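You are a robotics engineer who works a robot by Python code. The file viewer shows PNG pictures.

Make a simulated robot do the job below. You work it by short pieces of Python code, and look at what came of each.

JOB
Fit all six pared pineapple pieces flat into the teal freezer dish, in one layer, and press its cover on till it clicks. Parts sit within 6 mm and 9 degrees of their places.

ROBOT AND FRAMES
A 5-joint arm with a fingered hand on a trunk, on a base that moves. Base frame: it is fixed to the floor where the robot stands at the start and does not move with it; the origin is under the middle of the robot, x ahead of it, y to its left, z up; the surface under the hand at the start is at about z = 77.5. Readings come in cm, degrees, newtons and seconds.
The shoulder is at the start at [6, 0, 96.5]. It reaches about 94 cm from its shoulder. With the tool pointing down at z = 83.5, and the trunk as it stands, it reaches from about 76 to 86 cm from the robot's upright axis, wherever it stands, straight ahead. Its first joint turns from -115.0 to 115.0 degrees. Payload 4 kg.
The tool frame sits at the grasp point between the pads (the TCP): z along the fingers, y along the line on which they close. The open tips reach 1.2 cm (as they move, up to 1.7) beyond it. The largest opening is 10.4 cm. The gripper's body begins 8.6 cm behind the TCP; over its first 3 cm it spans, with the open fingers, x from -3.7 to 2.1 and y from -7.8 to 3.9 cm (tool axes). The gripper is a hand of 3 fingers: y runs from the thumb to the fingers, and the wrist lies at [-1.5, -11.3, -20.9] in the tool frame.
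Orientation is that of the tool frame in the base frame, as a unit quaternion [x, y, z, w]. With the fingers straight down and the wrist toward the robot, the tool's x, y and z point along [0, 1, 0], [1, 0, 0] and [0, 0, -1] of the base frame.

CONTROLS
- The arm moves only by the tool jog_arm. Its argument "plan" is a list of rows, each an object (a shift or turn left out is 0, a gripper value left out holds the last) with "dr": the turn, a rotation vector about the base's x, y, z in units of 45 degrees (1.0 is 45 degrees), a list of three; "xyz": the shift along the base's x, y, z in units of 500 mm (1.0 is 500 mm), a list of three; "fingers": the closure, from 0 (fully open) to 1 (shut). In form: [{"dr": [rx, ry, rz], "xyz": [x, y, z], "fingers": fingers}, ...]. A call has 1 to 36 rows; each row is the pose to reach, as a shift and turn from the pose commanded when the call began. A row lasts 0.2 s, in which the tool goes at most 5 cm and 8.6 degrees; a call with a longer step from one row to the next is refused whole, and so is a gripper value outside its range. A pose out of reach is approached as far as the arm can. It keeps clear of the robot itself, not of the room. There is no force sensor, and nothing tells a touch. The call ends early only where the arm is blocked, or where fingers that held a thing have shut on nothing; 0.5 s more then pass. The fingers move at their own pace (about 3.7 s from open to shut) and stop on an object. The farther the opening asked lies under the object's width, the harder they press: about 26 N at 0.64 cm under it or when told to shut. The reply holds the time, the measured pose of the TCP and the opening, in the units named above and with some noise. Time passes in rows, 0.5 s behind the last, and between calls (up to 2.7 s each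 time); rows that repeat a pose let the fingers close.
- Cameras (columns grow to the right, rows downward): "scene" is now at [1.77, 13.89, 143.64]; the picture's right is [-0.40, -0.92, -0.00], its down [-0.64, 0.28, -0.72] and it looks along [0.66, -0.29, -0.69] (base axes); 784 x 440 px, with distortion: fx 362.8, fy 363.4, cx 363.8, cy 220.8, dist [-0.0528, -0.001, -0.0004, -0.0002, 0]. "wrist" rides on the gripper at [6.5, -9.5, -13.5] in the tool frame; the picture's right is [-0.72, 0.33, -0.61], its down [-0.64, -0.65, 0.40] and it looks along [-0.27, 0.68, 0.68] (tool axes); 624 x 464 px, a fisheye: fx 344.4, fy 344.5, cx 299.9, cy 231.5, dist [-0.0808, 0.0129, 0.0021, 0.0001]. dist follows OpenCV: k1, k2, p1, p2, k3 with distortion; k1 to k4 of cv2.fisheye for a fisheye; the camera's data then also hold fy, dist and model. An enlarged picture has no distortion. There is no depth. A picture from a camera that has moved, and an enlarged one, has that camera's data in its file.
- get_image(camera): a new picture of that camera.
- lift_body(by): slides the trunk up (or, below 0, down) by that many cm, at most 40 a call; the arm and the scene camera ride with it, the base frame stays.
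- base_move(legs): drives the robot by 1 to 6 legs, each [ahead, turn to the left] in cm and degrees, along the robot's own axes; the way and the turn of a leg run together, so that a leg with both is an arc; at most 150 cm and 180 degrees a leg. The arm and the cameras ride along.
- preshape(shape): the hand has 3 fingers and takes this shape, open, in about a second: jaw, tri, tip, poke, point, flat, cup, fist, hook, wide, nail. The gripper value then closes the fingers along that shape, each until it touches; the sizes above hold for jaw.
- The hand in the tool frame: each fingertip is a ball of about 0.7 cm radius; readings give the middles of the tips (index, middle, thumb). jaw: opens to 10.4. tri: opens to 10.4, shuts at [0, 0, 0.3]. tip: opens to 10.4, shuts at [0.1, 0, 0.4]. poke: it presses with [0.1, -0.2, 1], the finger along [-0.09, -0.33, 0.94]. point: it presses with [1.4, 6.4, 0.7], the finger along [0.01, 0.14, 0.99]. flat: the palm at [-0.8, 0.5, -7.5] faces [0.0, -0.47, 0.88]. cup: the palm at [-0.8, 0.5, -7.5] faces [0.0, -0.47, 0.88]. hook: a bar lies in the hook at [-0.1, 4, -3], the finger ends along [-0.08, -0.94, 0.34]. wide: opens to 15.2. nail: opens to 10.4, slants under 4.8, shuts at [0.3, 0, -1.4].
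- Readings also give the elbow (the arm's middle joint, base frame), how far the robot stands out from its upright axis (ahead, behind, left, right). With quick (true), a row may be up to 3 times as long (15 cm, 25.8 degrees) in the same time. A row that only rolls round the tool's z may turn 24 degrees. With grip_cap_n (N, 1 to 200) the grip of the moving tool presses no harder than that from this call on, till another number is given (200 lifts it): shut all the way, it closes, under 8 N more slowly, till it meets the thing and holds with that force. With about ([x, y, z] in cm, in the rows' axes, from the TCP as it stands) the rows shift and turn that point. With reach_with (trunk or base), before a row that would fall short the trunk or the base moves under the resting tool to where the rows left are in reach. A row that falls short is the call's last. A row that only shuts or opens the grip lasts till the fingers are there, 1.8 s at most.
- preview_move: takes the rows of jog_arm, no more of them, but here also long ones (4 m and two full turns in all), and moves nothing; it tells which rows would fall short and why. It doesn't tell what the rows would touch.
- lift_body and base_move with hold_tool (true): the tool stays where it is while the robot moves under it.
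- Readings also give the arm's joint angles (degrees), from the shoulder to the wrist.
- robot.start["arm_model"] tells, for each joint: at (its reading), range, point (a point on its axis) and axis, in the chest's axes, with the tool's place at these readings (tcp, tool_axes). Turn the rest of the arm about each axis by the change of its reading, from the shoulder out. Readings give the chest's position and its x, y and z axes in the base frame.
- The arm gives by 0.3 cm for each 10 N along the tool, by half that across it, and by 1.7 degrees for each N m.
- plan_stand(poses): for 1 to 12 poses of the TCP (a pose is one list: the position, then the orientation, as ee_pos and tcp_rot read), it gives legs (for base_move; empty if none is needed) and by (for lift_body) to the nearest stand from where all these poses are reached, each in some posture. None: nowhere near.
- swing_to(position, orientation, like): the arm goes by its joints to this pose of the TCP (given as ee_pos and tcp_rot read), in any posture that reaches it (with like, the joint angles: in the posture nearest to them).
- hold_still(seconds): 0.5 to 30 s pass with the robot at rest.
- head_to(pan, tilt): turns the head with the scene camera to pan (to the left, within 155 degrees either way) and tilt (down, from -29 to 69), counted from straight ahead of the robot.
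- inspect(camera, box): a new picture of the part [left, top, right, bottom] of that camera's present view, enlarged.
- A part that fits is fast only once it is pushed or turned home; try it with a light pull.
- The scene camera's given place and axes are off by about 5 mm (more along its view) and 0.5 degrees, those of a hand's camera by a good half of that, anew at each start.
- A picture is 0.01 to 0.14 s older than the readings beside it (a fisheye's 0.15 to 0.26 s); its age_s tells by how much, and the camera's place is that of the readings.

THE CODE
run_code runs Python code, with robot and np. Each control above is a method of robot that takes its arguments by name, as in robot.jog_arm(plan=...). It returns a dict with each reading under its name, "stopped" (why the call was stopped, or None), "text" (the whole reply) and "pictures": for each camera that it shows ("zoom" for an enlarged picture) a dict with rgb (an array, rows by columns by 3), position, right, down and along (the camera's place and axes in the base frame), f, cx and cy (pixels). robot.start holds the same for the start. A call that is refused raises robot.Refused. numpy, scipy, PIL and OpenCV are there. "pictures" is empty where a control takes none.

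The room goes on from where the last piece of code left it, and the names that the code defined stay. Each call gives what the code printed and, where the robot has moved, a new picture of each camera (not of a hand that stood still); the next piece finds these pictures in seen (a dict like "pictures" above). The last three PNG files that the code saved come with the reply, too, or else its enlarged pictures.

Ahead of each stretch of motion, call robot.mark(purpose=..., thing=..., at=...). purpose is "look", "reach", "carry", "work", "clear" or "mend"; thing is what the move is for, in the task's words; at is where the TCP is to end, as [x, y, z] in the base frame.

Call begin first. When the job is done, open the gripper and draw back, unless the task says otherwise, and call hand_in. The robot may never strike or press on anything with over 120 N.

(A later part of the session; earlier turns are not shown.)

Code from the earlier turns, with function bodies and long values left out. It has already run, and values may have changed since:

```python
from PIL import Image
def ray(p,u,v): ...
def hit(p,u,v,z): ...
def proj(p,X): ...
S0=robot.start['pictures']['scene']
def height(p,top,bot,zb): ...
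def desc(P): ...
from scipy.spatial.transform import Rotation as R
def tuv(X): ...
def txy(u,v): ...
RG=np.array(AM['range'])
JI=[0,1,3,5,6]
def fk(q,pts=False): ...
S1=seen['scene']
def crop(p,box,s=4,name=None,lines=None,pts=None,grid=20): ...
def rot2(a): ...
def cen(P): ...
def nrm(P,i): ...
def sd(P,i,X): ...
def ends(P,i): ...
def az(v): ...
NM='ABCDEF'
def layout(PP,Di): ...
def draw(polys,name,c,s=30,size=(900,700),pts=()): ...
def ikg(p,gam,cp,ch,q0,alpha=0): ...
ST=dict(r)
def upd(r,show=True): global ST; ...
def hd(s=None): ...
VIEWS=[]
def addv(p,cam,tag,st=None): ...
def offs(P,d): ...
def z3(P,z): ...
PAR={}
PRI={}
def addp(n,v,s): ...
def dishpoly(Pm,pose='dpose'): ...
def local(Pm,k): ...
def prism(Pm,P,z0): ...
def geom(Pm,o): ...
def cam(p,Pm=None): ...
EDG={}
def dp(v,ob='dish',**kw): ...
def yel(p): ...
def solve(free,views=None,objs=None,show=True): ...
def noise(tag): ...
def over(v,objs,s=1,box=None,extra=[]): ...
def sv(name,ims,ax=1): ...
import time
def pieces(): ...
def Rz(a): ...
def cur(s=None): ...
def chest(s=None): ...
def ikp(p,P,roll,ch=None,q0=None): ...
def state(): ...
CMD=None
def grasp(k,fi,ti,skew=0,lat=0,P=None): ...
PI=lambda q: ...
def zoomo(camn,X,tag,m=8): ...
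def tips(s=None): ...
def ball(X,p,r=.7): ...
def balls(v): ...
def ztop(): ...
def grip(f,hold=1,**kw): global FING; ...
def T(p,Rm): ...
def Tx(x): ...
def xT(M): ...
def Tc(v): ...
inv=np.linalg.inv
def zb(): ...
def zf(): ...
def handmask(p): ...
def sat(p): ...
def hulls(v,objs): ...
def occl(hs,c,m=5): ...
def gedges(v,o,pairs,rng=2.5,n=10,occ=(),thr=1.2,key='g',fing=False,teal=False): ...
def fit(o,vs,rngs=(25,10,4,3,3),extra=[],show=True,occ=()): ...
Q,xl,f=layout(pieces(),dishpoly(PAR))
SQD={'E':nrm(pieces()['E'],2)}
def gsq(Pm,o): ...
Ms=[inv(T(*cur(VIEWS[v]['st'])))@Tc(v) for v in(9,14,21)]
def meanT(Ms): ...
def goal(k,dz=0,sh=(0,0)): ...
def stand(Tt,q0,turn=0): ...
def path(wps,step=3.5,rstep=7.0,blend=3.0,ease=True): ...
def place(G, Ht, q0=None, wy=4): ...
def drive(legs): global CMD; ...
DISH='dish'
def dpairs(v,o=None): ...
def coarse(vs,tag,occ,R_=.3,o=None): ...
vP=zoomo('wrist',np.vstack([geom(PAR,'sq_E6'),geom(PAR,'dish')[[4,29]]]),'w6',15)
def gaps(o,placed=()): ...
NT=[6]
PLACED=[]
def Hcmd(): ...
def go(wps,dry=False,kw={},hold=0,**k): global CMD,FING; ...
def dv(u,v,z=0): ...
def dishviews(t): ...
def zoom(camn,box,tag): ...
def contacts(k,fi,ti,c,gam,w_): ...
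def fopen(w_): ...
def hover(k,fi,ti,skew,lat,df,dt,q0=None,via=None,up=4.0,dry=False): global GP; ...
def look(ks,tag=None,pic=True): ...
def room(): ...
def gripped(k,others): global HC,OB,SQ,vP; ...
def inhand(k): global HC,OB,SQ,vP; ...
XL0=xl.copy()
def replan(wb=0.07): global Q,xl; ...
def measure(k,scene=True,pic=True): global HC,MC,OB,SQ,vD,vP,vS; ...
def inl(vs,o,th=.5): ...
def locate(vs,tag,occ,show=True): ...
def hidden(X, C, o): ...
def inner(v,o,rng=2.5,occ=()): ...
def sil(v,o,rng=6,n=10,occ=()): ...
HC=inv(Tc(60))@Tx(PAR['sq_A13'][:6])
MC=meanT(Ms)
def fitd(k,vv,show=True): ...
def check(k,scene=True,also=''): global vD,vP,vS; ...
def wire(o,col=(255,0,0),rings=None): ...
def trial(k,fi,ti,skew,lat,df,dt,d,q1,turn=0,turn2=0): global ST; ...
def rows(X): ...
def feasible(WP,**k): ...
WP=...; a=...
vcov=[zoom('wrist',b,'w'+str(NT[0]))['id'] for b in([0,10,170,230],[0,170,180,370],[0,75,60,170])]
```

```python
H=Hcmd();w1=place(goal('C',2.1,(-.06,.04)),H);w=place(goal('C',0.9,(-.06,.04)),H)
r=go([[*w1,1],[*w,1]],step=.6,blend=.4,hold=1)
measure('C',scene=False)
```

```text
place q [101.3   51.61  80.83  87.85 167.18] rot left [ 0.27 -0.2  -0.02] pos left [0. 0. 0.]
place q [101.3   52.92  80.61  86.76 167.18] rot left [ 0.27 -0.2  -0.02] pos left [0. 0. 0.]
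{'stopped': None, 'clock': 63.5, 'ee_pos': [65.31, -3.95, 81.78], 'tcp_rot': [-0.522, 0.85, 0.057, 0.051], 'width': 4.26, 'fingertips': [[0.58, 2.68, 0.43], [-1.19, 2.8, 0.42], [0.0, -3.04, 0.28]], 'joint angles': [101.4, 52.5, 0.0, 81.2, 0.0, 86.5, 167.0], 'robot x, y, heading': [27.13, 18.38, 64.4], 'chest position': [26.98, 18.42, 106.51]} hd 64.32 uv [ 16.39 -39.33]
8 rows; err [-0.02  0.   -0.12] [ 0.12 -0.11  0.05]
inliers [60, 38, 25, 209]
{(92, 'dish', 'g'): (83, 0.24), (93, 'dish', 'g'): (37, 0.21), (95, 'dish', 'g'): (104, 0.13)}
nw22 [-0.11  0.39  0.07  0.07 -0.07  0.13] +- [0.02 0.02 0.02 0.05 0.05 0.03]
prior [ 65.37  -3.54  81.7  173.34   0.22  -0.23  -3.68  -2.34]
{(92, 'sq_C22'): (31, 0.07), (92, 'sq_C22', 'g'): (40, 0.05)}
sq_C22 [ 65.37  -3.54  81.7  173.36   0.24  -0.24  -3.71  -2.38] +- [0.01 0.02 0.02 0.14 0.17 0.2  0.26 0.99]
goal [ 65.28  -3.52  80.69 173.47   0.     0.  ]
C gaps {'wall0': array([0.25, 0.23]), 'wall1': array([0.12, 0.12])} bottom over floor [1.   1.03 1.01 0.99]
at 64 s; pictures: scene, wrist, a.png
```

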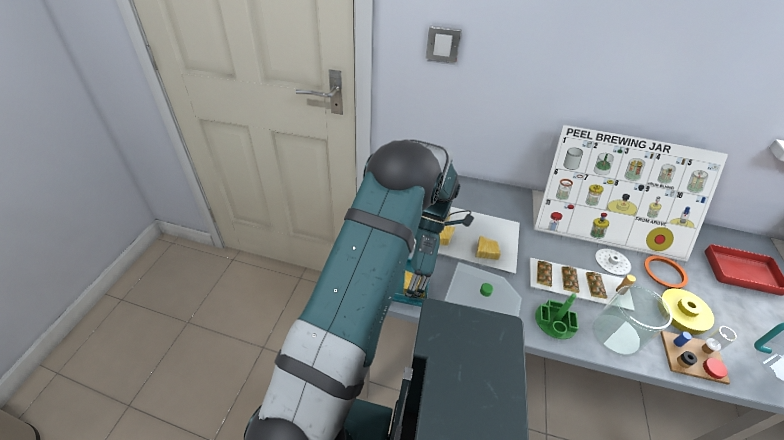

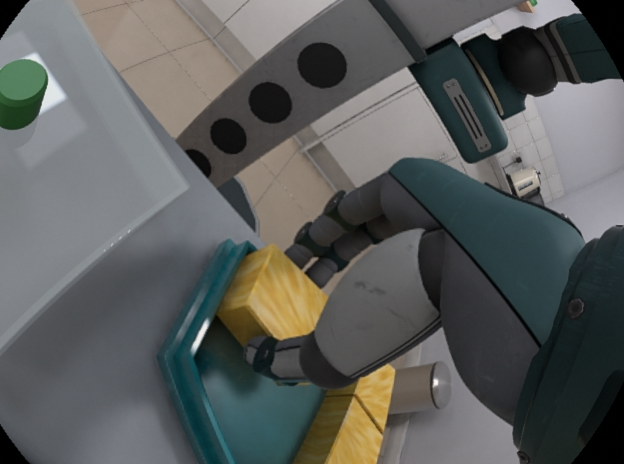

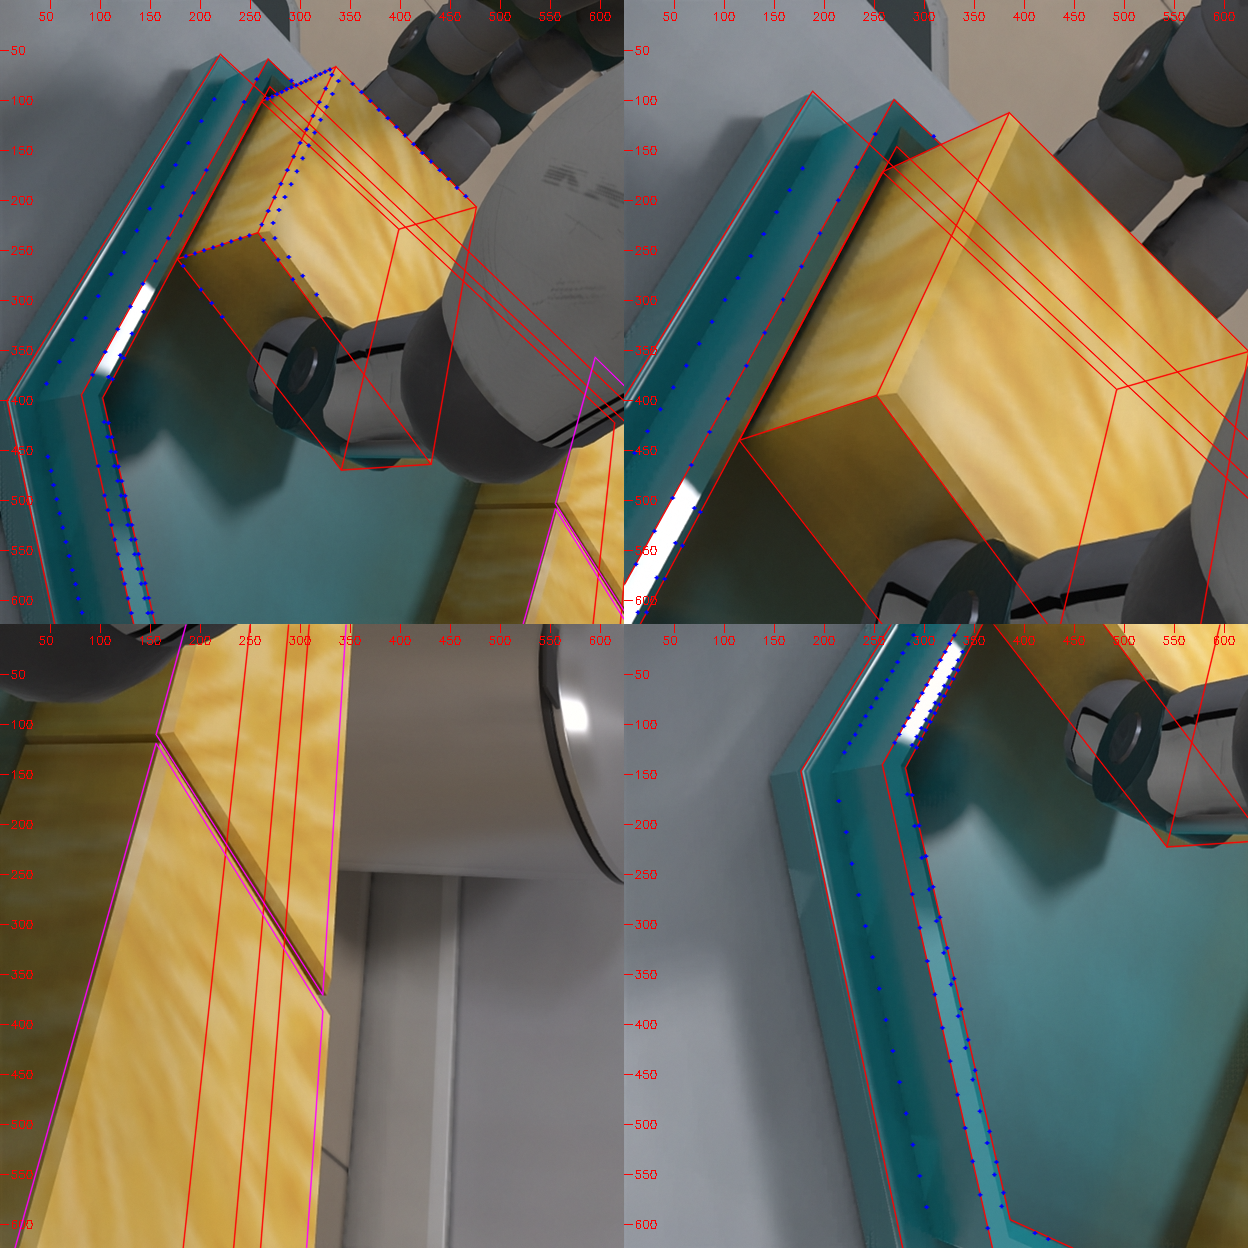

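```python
w=place(goal('C',0.42,(0,-.01)),Hcmd())
r=go([[*w,1]],step=.5,ease=False)
robot.mark(purpose='clear',thing='pineapple piece',at=[*w[:2].round(1),87.0])
r=grip(0.45,hold=0)
w[2]+=5.7;r=go([[*w,0.38]],step=2,hold=1)
def locate(vs,tag,occ,show=True):
    wr=VIEWS[vs[0]]['cam']=='wrist';n='n'+tag;R_=[]
    def run(rngs):
        for rng in rngs:
            for v in vs: gedges(v,DISH,dpairs(v),rng if wr else 1.5,n=14,occ=occ,thr=1.0,fing=True)
            if any(k[0] in vs and k[1]==DISH for k in EDG): solve([n],views=vs,objs=[DISH],show=False)
    def co(s,r_): PAR[n][:]=np.r_[s,0,0,0];return s+coarse(vs,tag,occ,r_)
    z=np.zeros(3);st=[z,co(z,.16)]
    if wr:
        PAR[n][:]=0;m=(T(*cur(VIEWS[vs[0]]['st']))@MC)[:3,3]-Tc(vs[0])[:3,3];l=PAR.get('nw%d'%(NT[0]-1),np.zeros(6))[:3].copy();st+=[co(m,.16),co(l,.16),co(z,.3)]
    for s in st:
        PAR[n][:]=np.r_[s,0,0,0];run((4,3,2));R_.append((inl(vs,DISH),PAR[n].copy()))
    PAR[n][:]=max(R_,key=lambda a:a[0])[1];run((2,2));print('inliers',[a[0] for a in R_]);solve([n],views=vs,objs=[DISH],show=show)
check('C',scene=False);replan()
```

```text
place q [101.37  53.47  80.69  86.17 166.97] rot left [ 0.38 -0.29 -0.03] pos left [0. 0. 0.]
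{'stopped': None, 'clock': 64.2, 'ee_pos': [65.01, -3.99, 81.17], 'tcp_rot': [-0.522, 0.85, 0.057, 0.051], 'width': 4.26, 'fingertips': [[0.58, 2.68, 0.43], [-1.19, 2.8, 0.42], [0.0, -3.04, 0.28]], 'joint angles': [101.4, 53.1, 0.0, 81.2, 0.0, 85.9, 166.9], 'robot x, y, heading': [27.13, 18.38, 64.4], 'chest position': [26.98, 18.42, 106.51]} hd 64.32 uv [ 16.39 -39.33]
2 rows; err [-0.22 -0.05 -0.14] [-0.01 -0.06 -0.04]
{'stopped': None, 'clock': 65.4, 'ee_pos': [65.01, -4.0, 81.2], 'tcp_rot': [-0.522, 0.85, 0.057, 0.051], 'width': 5.71, 'fingertips': [[0.62, 3.48, 0.43], [-1.12, 3.57, 0.36], [-0.03, -3.7, 0.31]], 'joint angles': [101.4, 53.1, 0.0, 81.2, 0.0, 85.9, 166.9], 'robot x, y, heading': [27.13, 18.38, 64.4], 'chest position': [26.98, 18.42, 106.51]} hd 64.32 uv [ 16.39 -39.33]
{'stopped': None, 'clock': 66.8, 'ee_pos': [65.07, -3.95, 86.76], 'tcp_rot': [-0.522, 0.85, 0.057, 0.051], 'width': 6.33, 'fingertips': [[0.62, 3.92, 0.37], [-1.17, 3.87, 0.35], [0.0, -4.01, 0.28]], 'joint angles': [101.5, 47.3, 0.0, 81.8, 0.0, 91.2, 166.9], 'robot x, y, heading': [27.13, 18.38, 64.4], 'chest position': [26.98, 18.42, 106.51]} hd 64.32 uv [ 16.39 -39.33]
7 rows; err [-0.16 -0.01 -0.25] [-0.01 -0.06 -0.04]
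inliers [33, 158, 158, 254, 254]
{(96, 'dish', 'g'): (96, 0.25), (97, 'dish', 'g'): (43, 0.21), (99, 'dish', 'g'): (137, 0.19)}
nw23 [-0.19  0.38 -0.01  0.03  0.02  0.03] +- [0.02 0.01 0.01 0.04 0.05 0.03]
C [64, 64, 62, 64, 39, 64, 64] [ 65.36  -3.49 173.92] off nominal [0.09 0.07 0.5 ]
C gaps {'wall0': array([0.1 , 0.14]), 'wall1': array([0.14, 0.17])} bottom over floor [0. 0. 0. 0.]
gaps [0.11 0.13 0.12 0.13 0.13 0.13 0.14 0.13 0.16 0.16 0.13 0.09 0.13 0.1  0.13 0.14 0.1  0.13 0.1  0.13 0.1  0.19] shift [[-0.01, 0.03, -0.34], [-0.04, -0.0, -0.12], [0.01, 0.03, 0.05], [-0.0, -0.0, 0.12], [0.0, 0.0, 0.0], [0.02, 0.07, 0.11]]
at 67 s; pictures: scene, wrist, a.png
```

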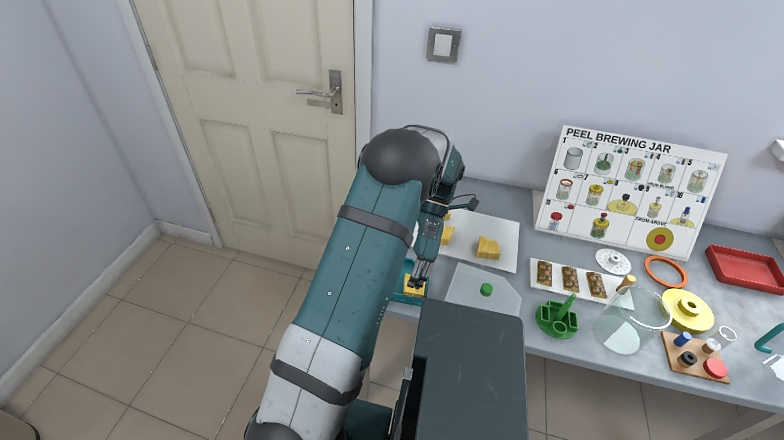

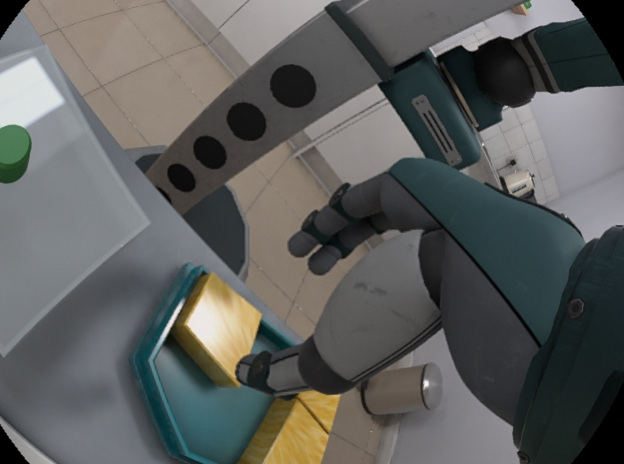

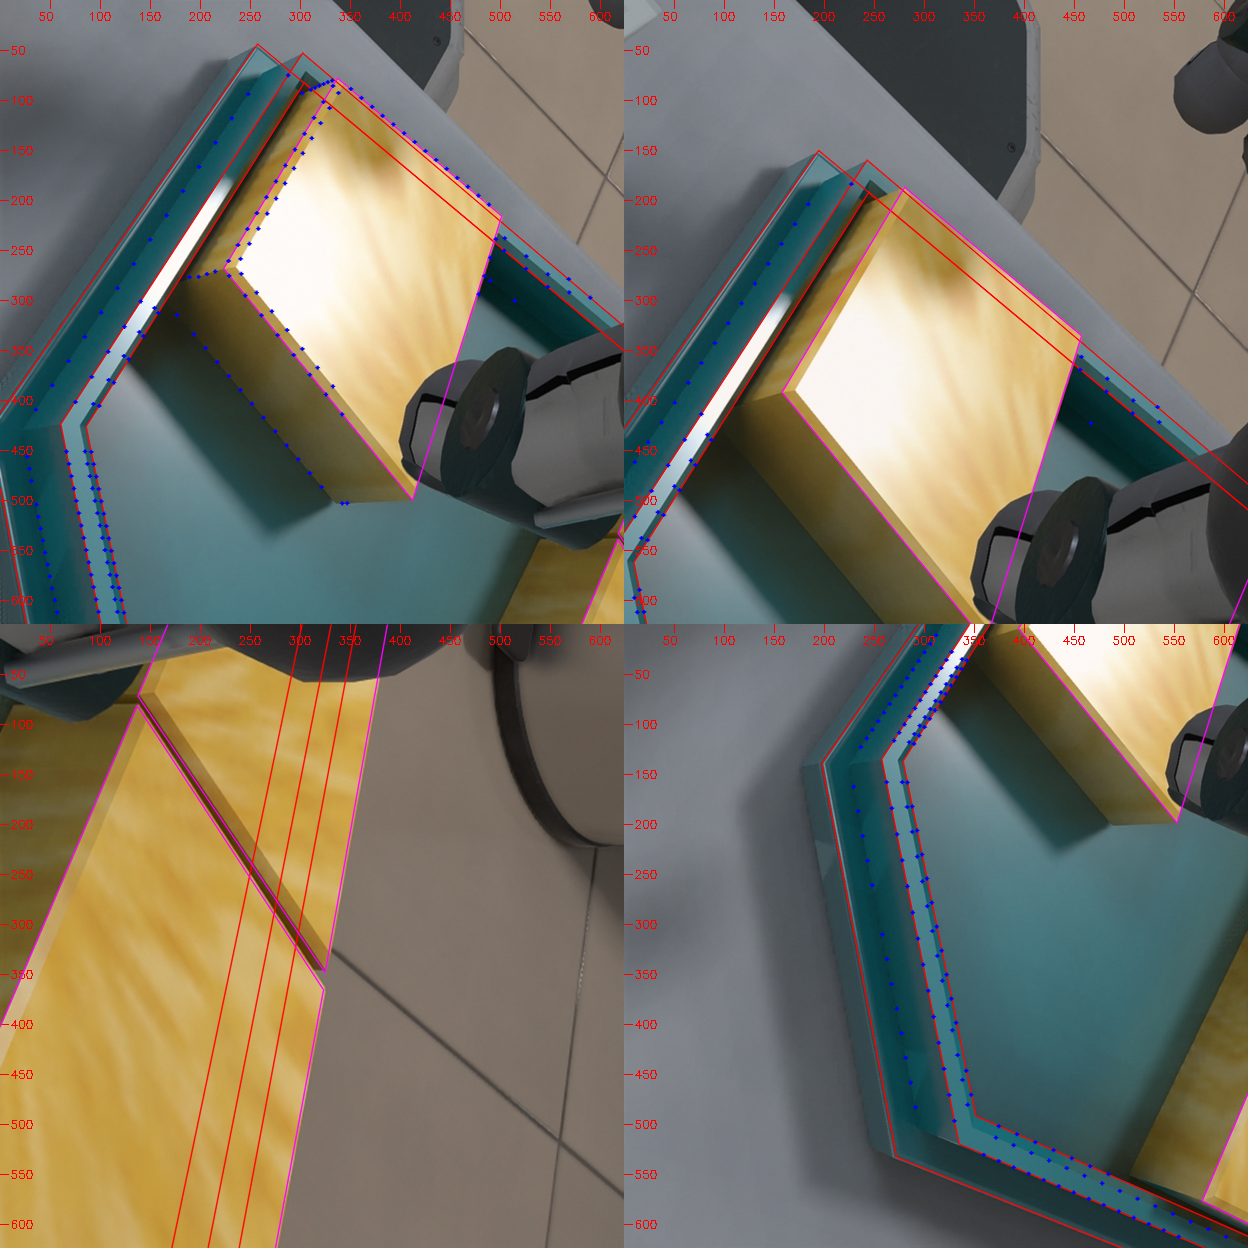

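```python
def rebundle(tags):
    global xl,XL0,MC,Ms
    vs=[v['id'] for v in VIEWS if v['tag'] in tags];d0=PAR['dpose'].copy();y0={k:az(nrm(pieces()[k],0)) for k in NM};t0=time.time()
    solve(['scene','wrist','zt','dpose','dsz','dpr','hb','pc']+list(NM)+[k+'d' for k in PLACED]+['n'+t for t in tags],views=vs,objs=list(NM)+['dish']+[k+'d' for k in PLACED],show=False)
    for n in['scene','wrist','zt','dpose','dsz','dpr','hb','pc']+['n'+t for t in tags]: print(n,PAR[n])
    _,xl,f=layout(pieces(),dishpoly(PAR));XL0=xl.copy();print(xl[18:],np.abs(f).max(),time.time()-t0)
for k in PLACED: PRI[k+'d'][1][:]=[1,1,5]
for t in('w18','w17','w9','w3'): PRI['n'+t][1][2]=.3
rebundle(['s0','s1','s2','w2','w3','w4','w5','w6','s6','w9','s9','w11','w12','w15','w17','s17','w18','w19','w21','w22','w23'])
Ms=[inv(T(*cur(VIEWS[v]['st'])))@Tc(v) for v in(9,21,33,55,59,66,83,85,92,96)]
for M in Ms: print(xT(M))
MC=meanT(Ms)
for k in PLACED: gaps(k+'d',PLACED)
replan()
q0=cam(dict(S0,cam='scene',tag='s0'));q1=cam(dict(S1,cam='scene',tag='s1'))
print('door',tuv(hit(q0,140,248,0)),tuv(hit(q0,255,253,0)),tuv(hit(q1,565,167,0)),tuv(hit(q1,640,297,0)),'skirt',tuv(hit(q1,680,390,0)),'leg',tuv(hit(q0,302,362,0)),'corner',tuv(hit(q0,254,241,77.6)),tuv(hit(q0,301,123,77.6)))
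for sk,lat in((-8,-.75),(-10,-.65),(-12,-.55)):
    contacts('D',1,4,*grasp('D',1,4,sk,lat));print(grasp('D',1,4,sk,lat))
```

```text
scene [ 0.42  0.35  0.67 -0.42  0.5   0.25]
wrist [ 0.08 -0.2   0.36  0.05  0.11 -0.23]
zt [77.59]
dpose [  68.14    8.62 -114.47]
dsz [15.05 11.05  7.04 10.54]
dpr [0.41 0.15 1.   2.49 0.84 1.01]
hb [0.7]
pc [2.6  0.12 0.12]
ns0 [ 0.    0.02  0.03  0.01 -0.    0.01]
ns1 [-0.01 -0.    0.02 -0.02 -0.01 -0.01]
ns2 [-0.03 -0.01  0.06  0.03  0.01  0.01]
nw2 [-0.01 -0.09 -0.03  0.08 -0.04 -0.11]
nw3 [-0.04  0.04 -0.05  0.03  0.09 -0.05]
nw4 [-0.05  0.02  0.04  0.01 -0.04 -0.02]
nw5 [-0.23  0.12 -0.6  -0.03 -0.01 -0.  ]
nw6 [-0.16  0.02  0.04 -0.02 -0.    0.01]
ns6 [ 0.   -0.01 -0.02 -0.01  0.    0.  ]
nw9 [-0.01  0.02 -0.11  0.02  0.03  0.05]
ns9 [ 0.03 -0.01 -0.06 -0.   -0.01 -0.01]
nw11 [0.04 0.   0.07 0.02 0.01 0.04]
nw12 [-0.    0.01 -0.03  0.    0.01 -0.02]
nw15 [-0.   -0.06  0.03 -0.01 -0.   -0.03]
nw17 [ 0.02  0.03 -0.17 -0.01  0.   -0.05]
ns17 [-0.01 -0.    0.01  0.    0.   -0.  ]
nw18 [ 0.1   0.01  0.39 -0.02 -0.06  0.03]
nw19 [ 0.13 -0.01 -0.05 -0.   -0.03  0.02]
nw21 [ 0.03 -0.07 -0.06 -0.03 -0.04  0.09]
nw22 [ 0.03  0.07  0.02  0.01 -0.04  0.03]
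nw23 [-0.08  0.04 -0.03 -0.01 -0.02 -0.09]
[0.08 0.11] 0.009687723856772287 9.791821241378784
[  6.43  -9.1  -13.23 153.27 -43.22 -21.77]
[  6.59  -9.22 -13.3  153.27 -43.26 -21.92]
[  6.38  -9.19 -13.39 153.14 -43.14 -21.83]
[  6.46  -9.18 -13.37 153.37 -43.27 -21.88]
[  6.35  -9.01 -13.34 153.23 -43.2  -21.71]
[  6.28  -9.07 -13.39 153.31 -43.3  -21.78]
[  6.39  -9.2  -13.26 153.25 -43.24 -21.78]
[  6.52  -9.14 -13.45 153.36 -43.21 -21.77]
[  6.52  -8.9  -13.43 153.32 -43.27 -21.71]
[  6.49  -9.07 -13.38 153.26 -43.23 -21.69]
E gaps {'wall3': array([0.17, 0.05]), 'wall4': array([ 0.1 , -0.01]), 'A': array([0.16, 0.08])} bottom over floor [0. 0. 0. 0.]
A gaps {'wall0': array([0.05, 0.03]), 'wall4': array([ 0.02, -0.01]), 'E': array([0.08, 0.16])} bottom over floor [0. 0. 0. 0.]
C gaps {'wall0': array([0.12, 0.14]), 'wall1': array([0.13, 0.16])} bottom over floor [0. 0. 0. 0.]
gaps [0.11 0.12 0.12 0.13 0.12 0.12 0.14 0.13 0.17 0.16 0.13 0.08 0.13 0.1  0.13 0.14 0.1  0.12 0.1  0.13 0.1  0.19] shift [[0.0, 0.0, 0.0], [-0.02, -0.01, -0.14], [0.0, 0.0, 0.0], [0.01, -0.03, 0.09], [0.0, 0.0, 0.0], [0.0, 0.07, 0.07]]
door [-94.33  58.21] [-31.4   59.36] [-91.99  59.52] [-16.49  59.25] skirt [21.02 54.98] leg [3.7  3.48] corner [ 2.   -1.25] [ 2.64 56.15]
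contact room [[2.37, 0.24], [0.69, 1.92], [3.81, 1.4]]
(array([ 80.65, -17.68]), np.float64(-31.308418761303425), np.float64(5.442330598705134))
contact room [[2.33, 0.28], [0.66, 1.95], [3.6, 1.61]]
(array([ 80.68, -17.6 ]), np.float64(-33.30841876130343), np.float64(5.507991008380252))
contact room [[2.29, 0.32], [0.62, 1.99], [3.39, 1.82]]
(array([ 80.71, -17.52]), np.float64(-35.30841876130343), np.float64(5.583173046512426))
at 67 s; pictures: none, as the robot has not moved
```

```python
c,gam,w_=grasp('D',1,4,-8,-.9)
robot.mark(purpose='reach',thing='pineapple piece',at=[*c.round(1),80.7])
drive([[-8,0]])
def hover(k,fi,ti,skew,lat,df,dt,q0=None,flip=False,up=4.0):
    global GP
    c,gam,w_=grasp(k,fi,ti,skew,lat);contacts(k,fi,ti,c,gam,w_);al=np.degrees(np.arctan((dt-df+.1)/(w_+1)))
    tgt=np.r_[c,ztop()-(df+dt)/2+.35];q,Rt,e=ikg(tgt,gam,*chest(),q0 or [90,55,0,70,0,15,0],alpha=al);print('grasp',tgt,q[JI],e,'tool z',Rt[:,2],'w',w_)
    GP=dict(k=k,w=np.r_[tgt,PI(q),q[6]],f=fopen(w_),gam=gam);SQD[k]=rot2(gam)@[1,0];a=GP['w'];s=state();f=GP['f']
    if flip: WP=[[*(s[:2]+.07*(a[:2]-s[:2])),88.5,s[3]-5,s[4]-11,f],[a[0],a[1],87.5,a[3]+3,a[4]+7,f]];kw=dict(rstep=8,step=2)
    else: WP=[[a[0],a[1],max(a[2]+up+1.5,86),a[3],a[4],f]];kw={}
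    WP+=[[a[0],a[1],a[2]+up,a[3],a[4],f]]
    if feasible(WP,**kw): return go(WP,hold=1,**kw)
r=hover('D',1,4,-8,-.9,.42,.6,flip=True)
v=look('DB');print('tool by camera - cmd',(Tc(v)@inv(MC))[:3,3]-CMD[0]);room()
```

```text
{'stopped': None, 'clock': 68.3, 'ee_pos': [61.66, -11.1, 86.88], 'tcp_rot': [-0.522, 0.85, 0.057, 0.051], 'width': 6.33, 'fingertips': [[0.62, 3.92, 0.37], [-1.17, 3.87, 0.35], [0.0, -4.01, 0.28]], 'joint angles': [101.5, 47.3, 0.0, 81.8, 0.0, 91.2, 166.9], 'robot x, y, heading': [23.56, 10.97, 64.0], 'chest position': [23.58, 11.29, 106.48]} hd 64.32 uv [ 24.28 -39.01]
contact room [[2.22, 0.39], [0.54, 2.07], [3.96, 1.25]]
grasp [ 80.6  -17.82  80.73] [97.89 47.19 94.79 -1.5  -2.84] 5.064038077762234e-10 tool z [ 0.02 -0.05 -1.  ] w 5.428400018343728
every row is in reach
{'stopped': None, 'clock': 74.1, 'ee_pos': [80.61, -17.86, 84.67], 'tcp_rot': [0.872, 0.489, -0.001, 0.026], 'width': 7.05, 'fingertips': [[0.65, 4.22, 0.4], [-1.08, 4.18, 0.37], [0.03, -4.29, 0.24]], 'joint angles': [97.8, 42.5, 0.0, 95.4, 0.0, 2.5, -2.7], 'robot x, y, heading': [23.56, 10.97, 64.0], 'chest position': [23.57, 11.27, 106.48]} hd 64.32 uv [ 24.3  -39.01]
29 rows; err [ 0.01 -0.04 -0.06] [ 0.18 -0.17 -0.08]
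{(100, 'D'): (54, 0.3), (101, 'B'): (64, 0.44), (100, 'D', 'g'): (41, 0.28), (101, 'B', 'g'): (50, 0.14)}
nw24 [-0.11  0.06 -0.03 -0.01  0.07  0.11] +- [0.01 0.01 0.02 0.04 0.04 0.02]
mount [  6.39  -9.09 -13.32 153.14 -43.25 -21.73] mean [  6.44  -9.11 -13.35 153.28 -43.23 -21.78]
tool by camera - cmd [ 0.02 -0.09 -0.09]
room {'B': array([1.89, 3.02, 9.75]), 'D': array([0.94, 0.65, 0.83])} depth [0.4  0.31 0.59]
at 74 s; pictures: scene, wrist, a.png
```

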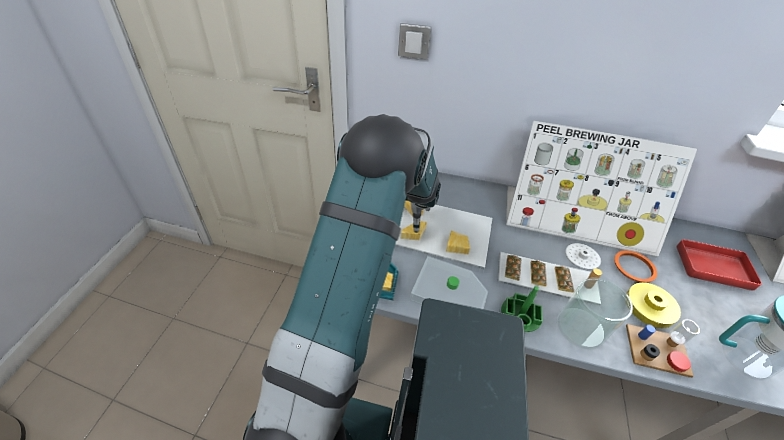

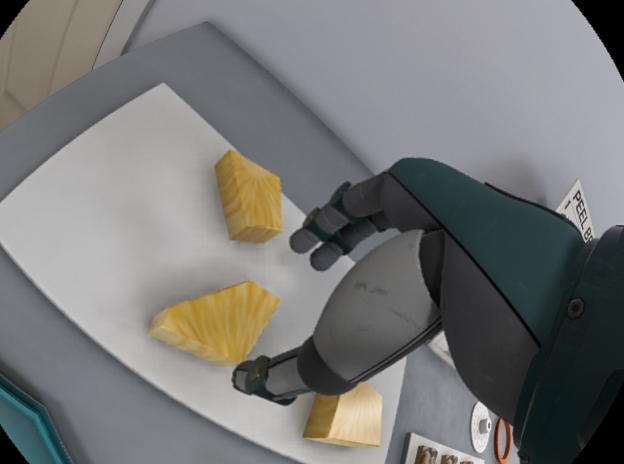

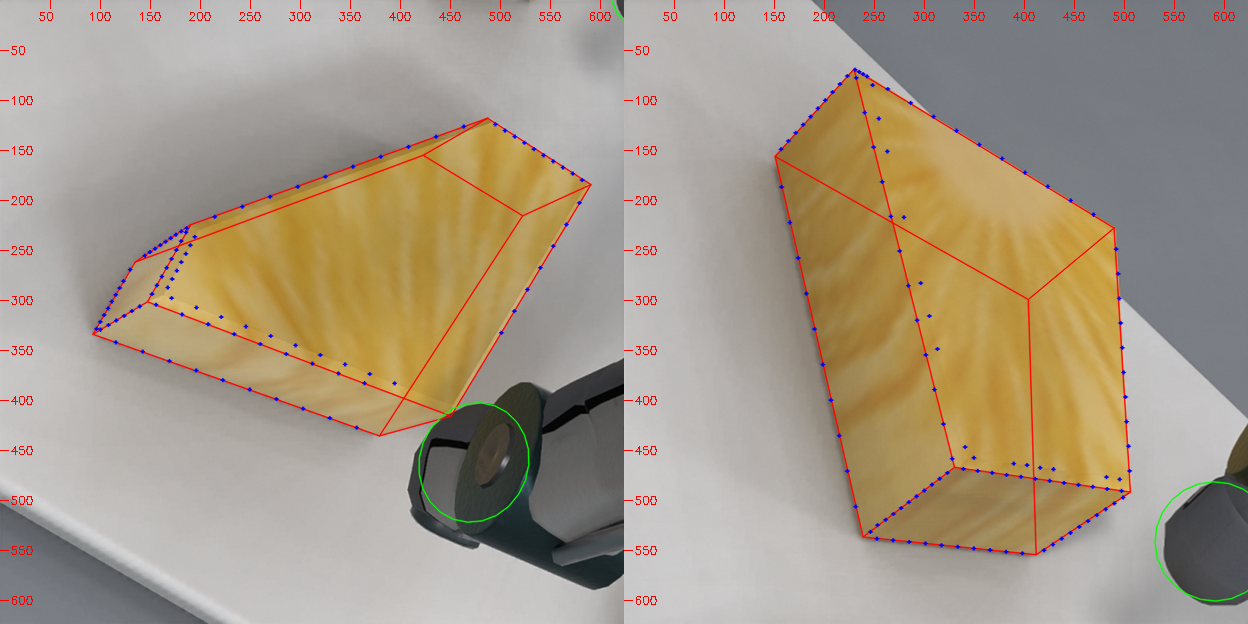

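```python
a=GP['w'].copy();a[:3]-=.6*((Tc(v)@inv(MC))[:3,3]-CMD[0]);a[:2]+=.13*SQD['D'];a[2]-=.03;GP['a']=a
r=go([[*a,GP['f']]],step=1.5,ease=False);r=grip(1.0,grip_cap_n=8)
gripped('D','BF')
```

```text
{'stopped': None, 'clock': 75.2, 'ee_pos': [80.62, -17.88, 80.62], 'tcp_rot': [0.872, 0.489, -0.003, 0.026], 'width': 7.05, 'fingertips': [[0.65, 4.22, 0.4], [-1.08, 4.18, 0.37], [0.03, -4.29, 0.24]], 'joint angles': [97.9, 47.2, 0.0, 94.8, 0.0, -1.6, -2.6], 'robot x, y, heading': [23.56, 10.97, 64.0], 'chest position': [23.59, 11.26, 106.48]} hd 64.32 uv [ 24.3  -38.99]
4 rows; err [-0.08 -0.05 -0.13] [ 0.07  0.03 -0.15]
{'stopped': None, 'clock': 76.9, 'ee_pos': [80.6, -17.86, 80.63], 'tcp_rot': [0.872, 0.488, -0.002, 0.028], 'width': 4.79, 'fingertips': [[0.55, 2.84, 0.41], [-1.16, 3.14, 0.4], [0.01, -3.29, 0.28]], 'joint angles': [97.9, 47.2, 0.0, 94.9, 0.0, -1.6, -2.6], 'robot x, y, heading': [23.56, 10.97, 64.0], 'chest position': [23.57, 11.27, 106.48]} hd 64.32 uv [ 24.3  -39.01]
{(102, 'B'): (64, 0.2), (103, 'F'): (12, 0.45)}
nw25 [-0.07 -0.06  0.13 -0.06  0.11 -0.08] +- [0.02 0.01 0.02 0.05 0.04 0.03]
{(104, 'sq_D25'): (74, 0.14), (104, 'sq_D25', 'g'): (32, 0.22)}
sq_D25 [ 80.56 -16.63  80.3   -2.32  -0.12  -0.08  -3.49   8.2 ] +- [0.   0.01 0.01 0.11 0.11 0.12 0.27 2.39]
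was at [ 80.61 -16.77]
in tool [   1.06   -0.65    0.27  119.17   -2.35 -178.46] tip depth [0.58 0.51 0.69]
at 77 s; pictures: scene, wrist, a.png
```

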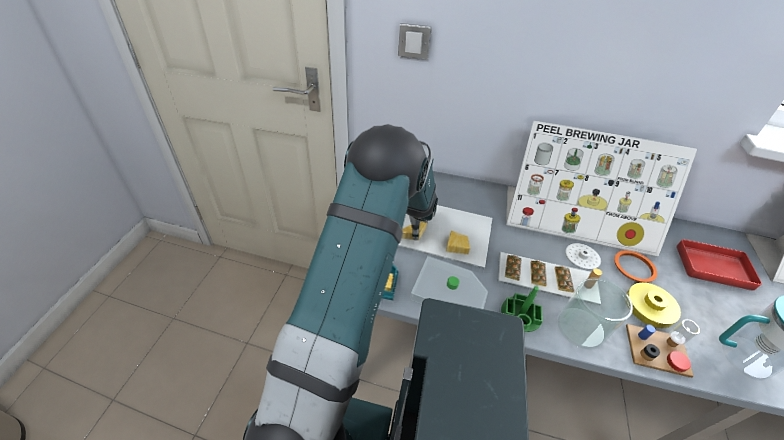

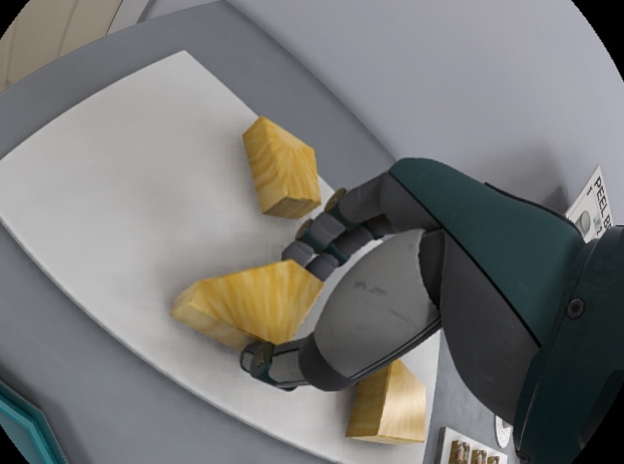

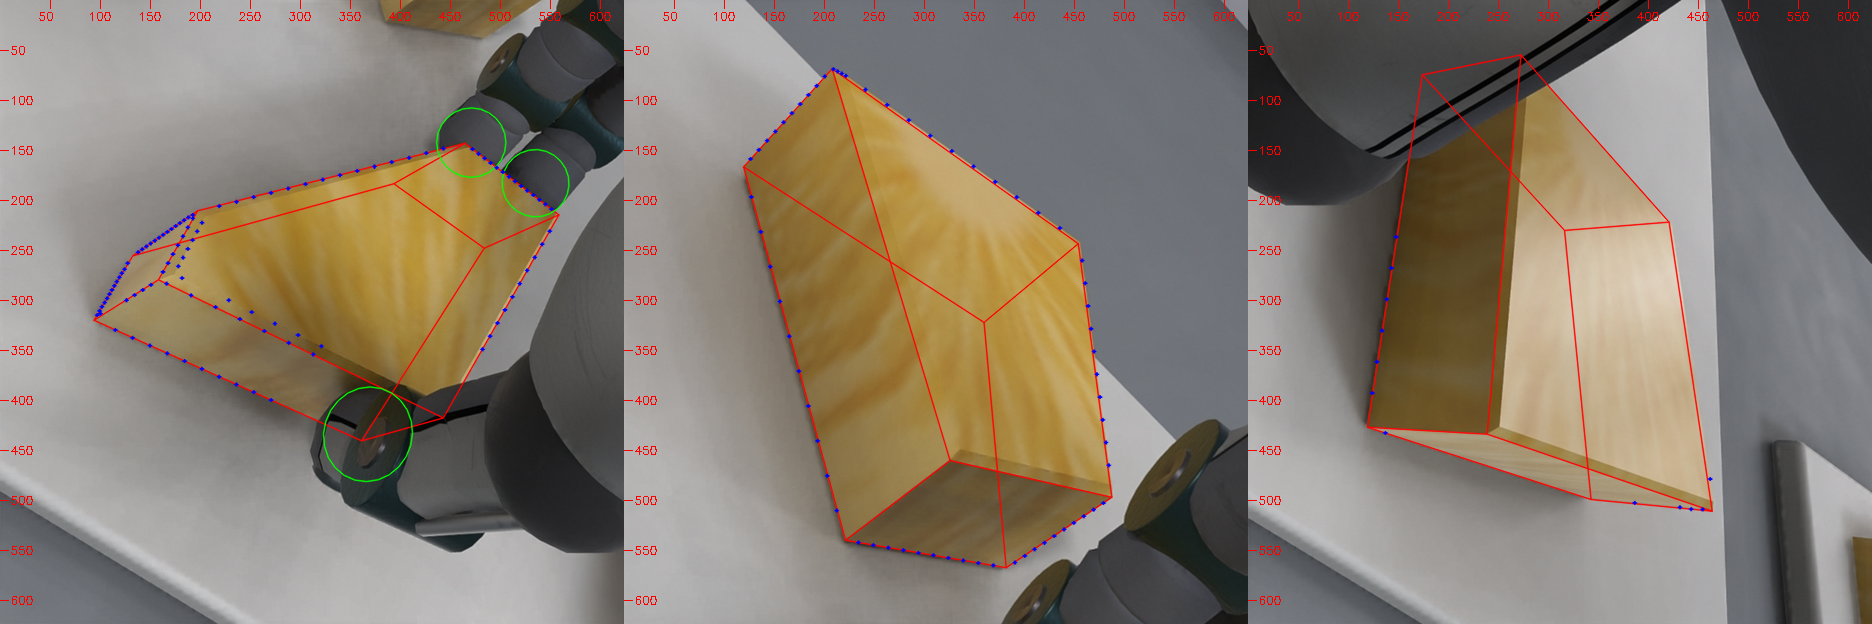

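```python
robot.mark(purpose='carry',thing='pineapple piece',at=[*cen(Q['D']).round(1),81.2])
a=GP['a'].copy();a[2]+=6.5;r=go([[*a,1]],step=1.5);inhand('D')
def after(legs,verbose=True):
    cp,h=chest();tr=[]
    for d,tn in legs:
        for i in range(20):
            cp=cp+np.r_[rot2(h+tn/40)@[d/20,0],0];h+=tn/20;tr.append(tuv(cp))
    tr=np.array(tr);dist=np.hypot(np.maximum(2-tr[:,0],0),np.maximum(-1.2-tr[:,1],0))
    if verbose: print('ends',tuv(cp),'psi',round(h+27.85,1),'nearest to table',dist.min().round(1))
    return cp,h
def stand_after(legs,Tt,q0,turn=0):
    global ST
    cp,h=after(legs);S_=ST;ST=dict(ST);ST['chest position']=cp;ST['chest axes']=Rz(h).T
    try: return stand(Tt,q0,turn)
    finally: ST=S_
for L in([[20,0],[68,-92]],[[18,0],[72,-92]],[[17,0],[75,-92]]):
    print(stand_after(L,goal('D')@inv(MC@HC),[90,40,0,100,0,0,0]))
```

```text
{'stopped': None, 'clock': 78.8, 'ee_pos': [80.83, -17.99, 87.1], 'tcp_rot': [0.872, 0.488, -0.002, 0.028], 'width': 4.77, 'fingertips': [[0.55, 2.84, 0.41], [-1.07, 3.01, 0.35], [0.01, -3.29, 0.28]], 'joint angles': [97.8, 39.9, 0.0, 95.1, 0.0, 5.3, -2.6], 'robot x, y, heading': [23.56, 10.97, 64.0], 'chest position': [23.57, 11.27, 106.48]} hd 64.32 uv [ 24.3  -39.01]
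8 rows; err [ 0.13 -0.16 -0.15] [-0.07 -0.18 -0.24]
prior [ 80.7  -16.85  86.69  -2.41  -0.17  -0.25  -3.49   8.2 ]
{(105, 'sq_D26'): (75, 0.15), (105, 'sq_D26', 'g'): (31, 0.23)}
sq_D26 [ 80.64 -16.83  86.66  -2.09  -1.21  -0.04  -3.82   8.7 ] +- [0.01 0.01 0.02 0.1  0.12 0.13 0.24 0.95]
ends [-39.64   2.44] psi 0.2 nearest to table 37.8
(array([ 93.47,  39.65, 110.18,  -8.82,  -0.88,   2.15]), array([-39.65,   4.6 ]), np.float64(2.842170943040401e-14))
ends [-40.23   5.  ] psi 0.2 nearest to table 37.8
(array([ 93.47,  40.24, 108.92,  -8.14,  -0.88,  -0.37]), array([-40.23,   4.63]), np.float64(3.108624468950438e-14))
ends [-41.17   6.9 ] psi 0.2 nearest to table 37.8
(array([ 93.47,  41.2 , 106.85,  -7.03,  -0.88,  -2.22]), array([-41.16,   4.68]), np.float64(2.842170943040401e-14))
at 79 s; pictures: scene, wrist, a.png
```

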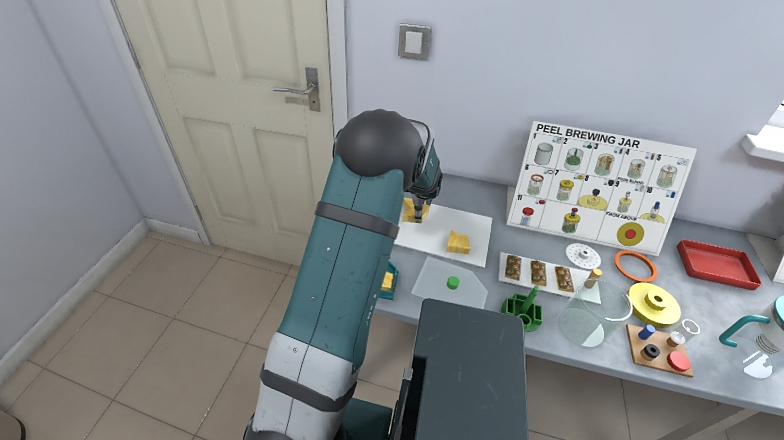

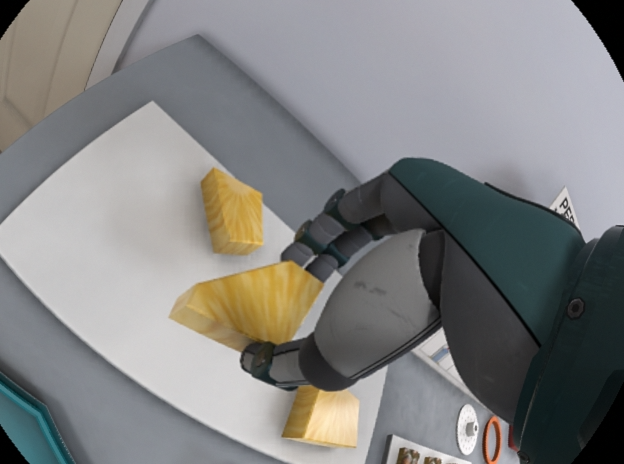

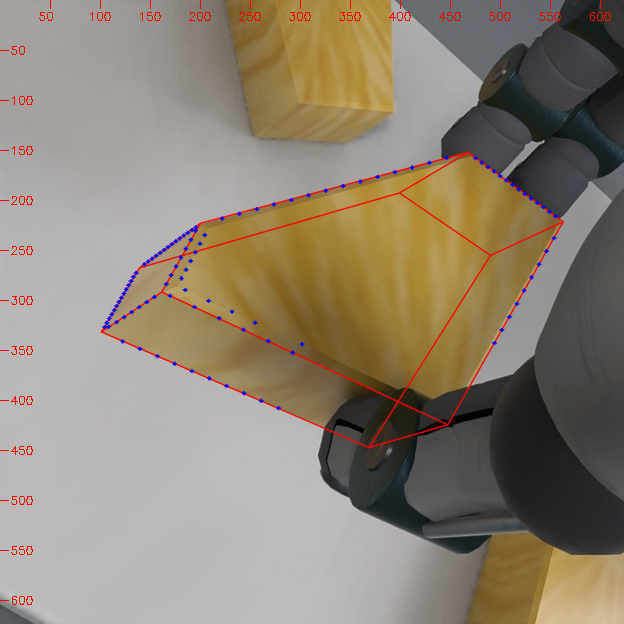

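```python
drive([[18.5,0],[71.4,-92]]);inhand('D')
print(stand(goal('D')@inv(MC@HC),[90,40,0,100,0,0,0]));w=place(goal('D',3.1),MC@HC,[90,40,0,100,0,0,0])
```

```text
{'stopped': None, 'clock': 84.7, 'ee_pos': [60.56, -8.11, 87.31], 'tcp_rot': [0.956, -0.293, -0.021, 0.018], 'width': 4.77, 'fingertips': [[0.55, 2.84, 0.41], [-1.07, 3.01, 0.35], [0.01, -3.29, 0.28]], 'joint angles': [97.8, 39.9, 0.0, 95.2, 0.0, 5.3, -2.6], 'robot x, y, heading': [92.04, 47.57, -28.6], 'chest position': [92.27, 47.66, 106.27]} hd -28.38 uv [-39.96   4.73]
prior [ 61.74  -8.11  86.84 -94.67   0.05   1.23  -3.82   8.7 ]
{(106, 'sq_D27'): (70, 0.19), (106, 'sq_D27', 'g'): (38, 0.24)}
sq_D27 [ 61.76  -8.09  86.86 -94.56   0.07   1.25  -4.11   9.02] +- [0.01 0.01 0.02 0.1  0.13 0.12 0.23 0.94]
(array([ 92.85,  39.66, 109.67,  -8.32,  -0.84,  -0.05]), array([-39.96,   4.69]), np.float64(1.4210854715202004e-14))
place q [ 92.89  35.56 110.15  -4.69  -0.89] rot left [ 0.02  0.03 -0.  ] pos left [ 0. -0.  0.]
at 85 s; pictures: scene, wrist, a.png
```

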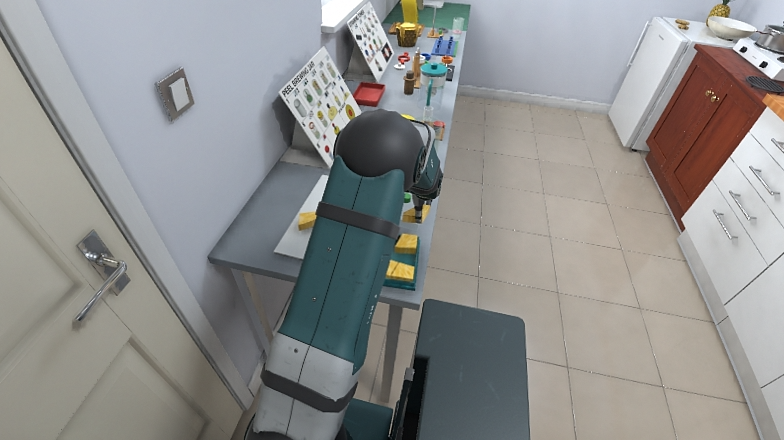

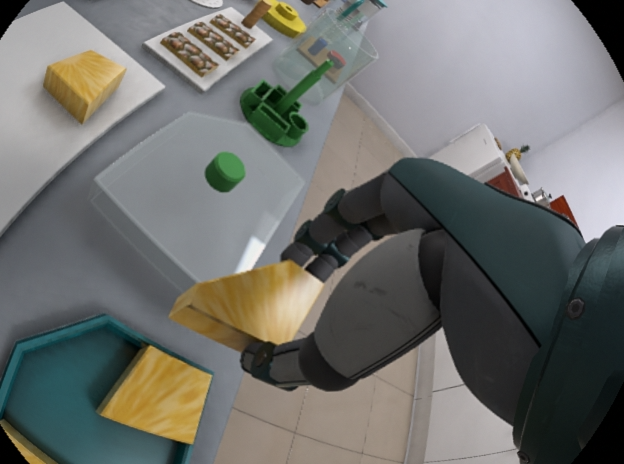

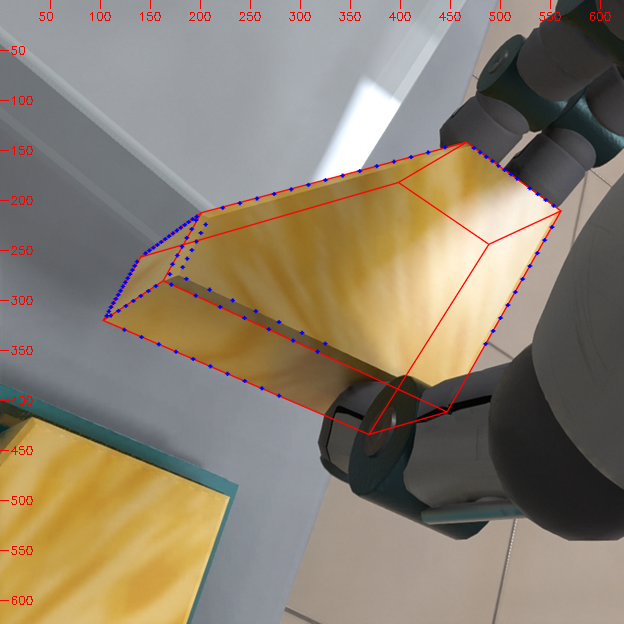

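```python
t27='w27';vcov27=[zoom('wrist',b,t27)['id'] for b in([82,100,310,300],[195,140,255,200],[82,150,150,230])];vd27=zoom('wrist',[0,305,220,464],t27)['id'];vf27=zoomo('wrist',geom(PAR,'F'),t27,12)
w=place(goal('D',3.1,(-.1,0)),MC@HC,[90,40,0,100,0,0,0])
r=go([[w[0],w[1],86,w[3],w[4],1],[*w,1]],step=2.5,hold=1)
measure('D',scene=False)
sv('b.png',[VIEWS[v]['rgb'] for v in vcov27])
```

```text
place q [ 92.9   35.45 110.36  -4.8   -0.91] rot left [ 0.02  0.04 -0.  ] pos left [ 0. -0.  0.]
{'stopped': None, 'clock': 86.7, 'ee_pos': [68.75, -5.32, 83.91], 'tcp_rot': [0.964, -0.264, -0.009, 0.015], 'width': 4.7, 'fingertips': [[0.45, 2.78, 0.39], [-1.07, 3.01, 0.35], [0.01, -3.29, 0.28]], 'joint angles': [92.9, 35.7, 0.0, 110.4, 0.0, -5.1, -0.8], 'robot x, y, heading': [92.04, 47.57, -28.6], 'chest position': [92.27, 47.66, 106.27]} hd -28.41 uv [-39.96   4.73]
9 rows; err [-0.03  0.02 -0.09] [ 0.04 -0.05 -0.06]
inliers [169, 169, 169, 169, 169]
{(112, 'dish', 'g'): (68, 0.07), (113, 'dish', 'g'): (43, 0.09), (114, 'dish', 'g'): (23, 0.1), (115, 'dish', 'g'): (36, 0.05)}
nw28 [-0.02  0.08 -0.05  0.    0.    0.01] +- [0.01 0.02 0.02 0.05 0.06 0.04]
prior [ 69.94  -5.27  83.51 -91.04   0.04  -0.01  -4.11   9.02]
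{(112, 'sq_D28'): (65, 0.16), (112, 'sq_D28', 'g'): (35, 0.22)}
sq_D28 [ 69.94  -5.27  83.55 -91.21  -0.37  -1.01  -4.22   9.34] +- [0.01 0.01 0.02 0.11 0.15 0.14 0.24 0.95]
goal [ 70.    -5.34  80.59 -90.93   0.     0.  ]
D gaps {'wall1': array([0.24, 0.24]), 'wall2': array([0.22, 0.07]), 'wall3': array([0.12, 0.1 ]), 'C': array([ 0.09, -0.02])} bottom over floor [2.93 2.9  2.95 3.03 3.03]
at 87 s; pictures: scene, wrist, a.png, b.png
```

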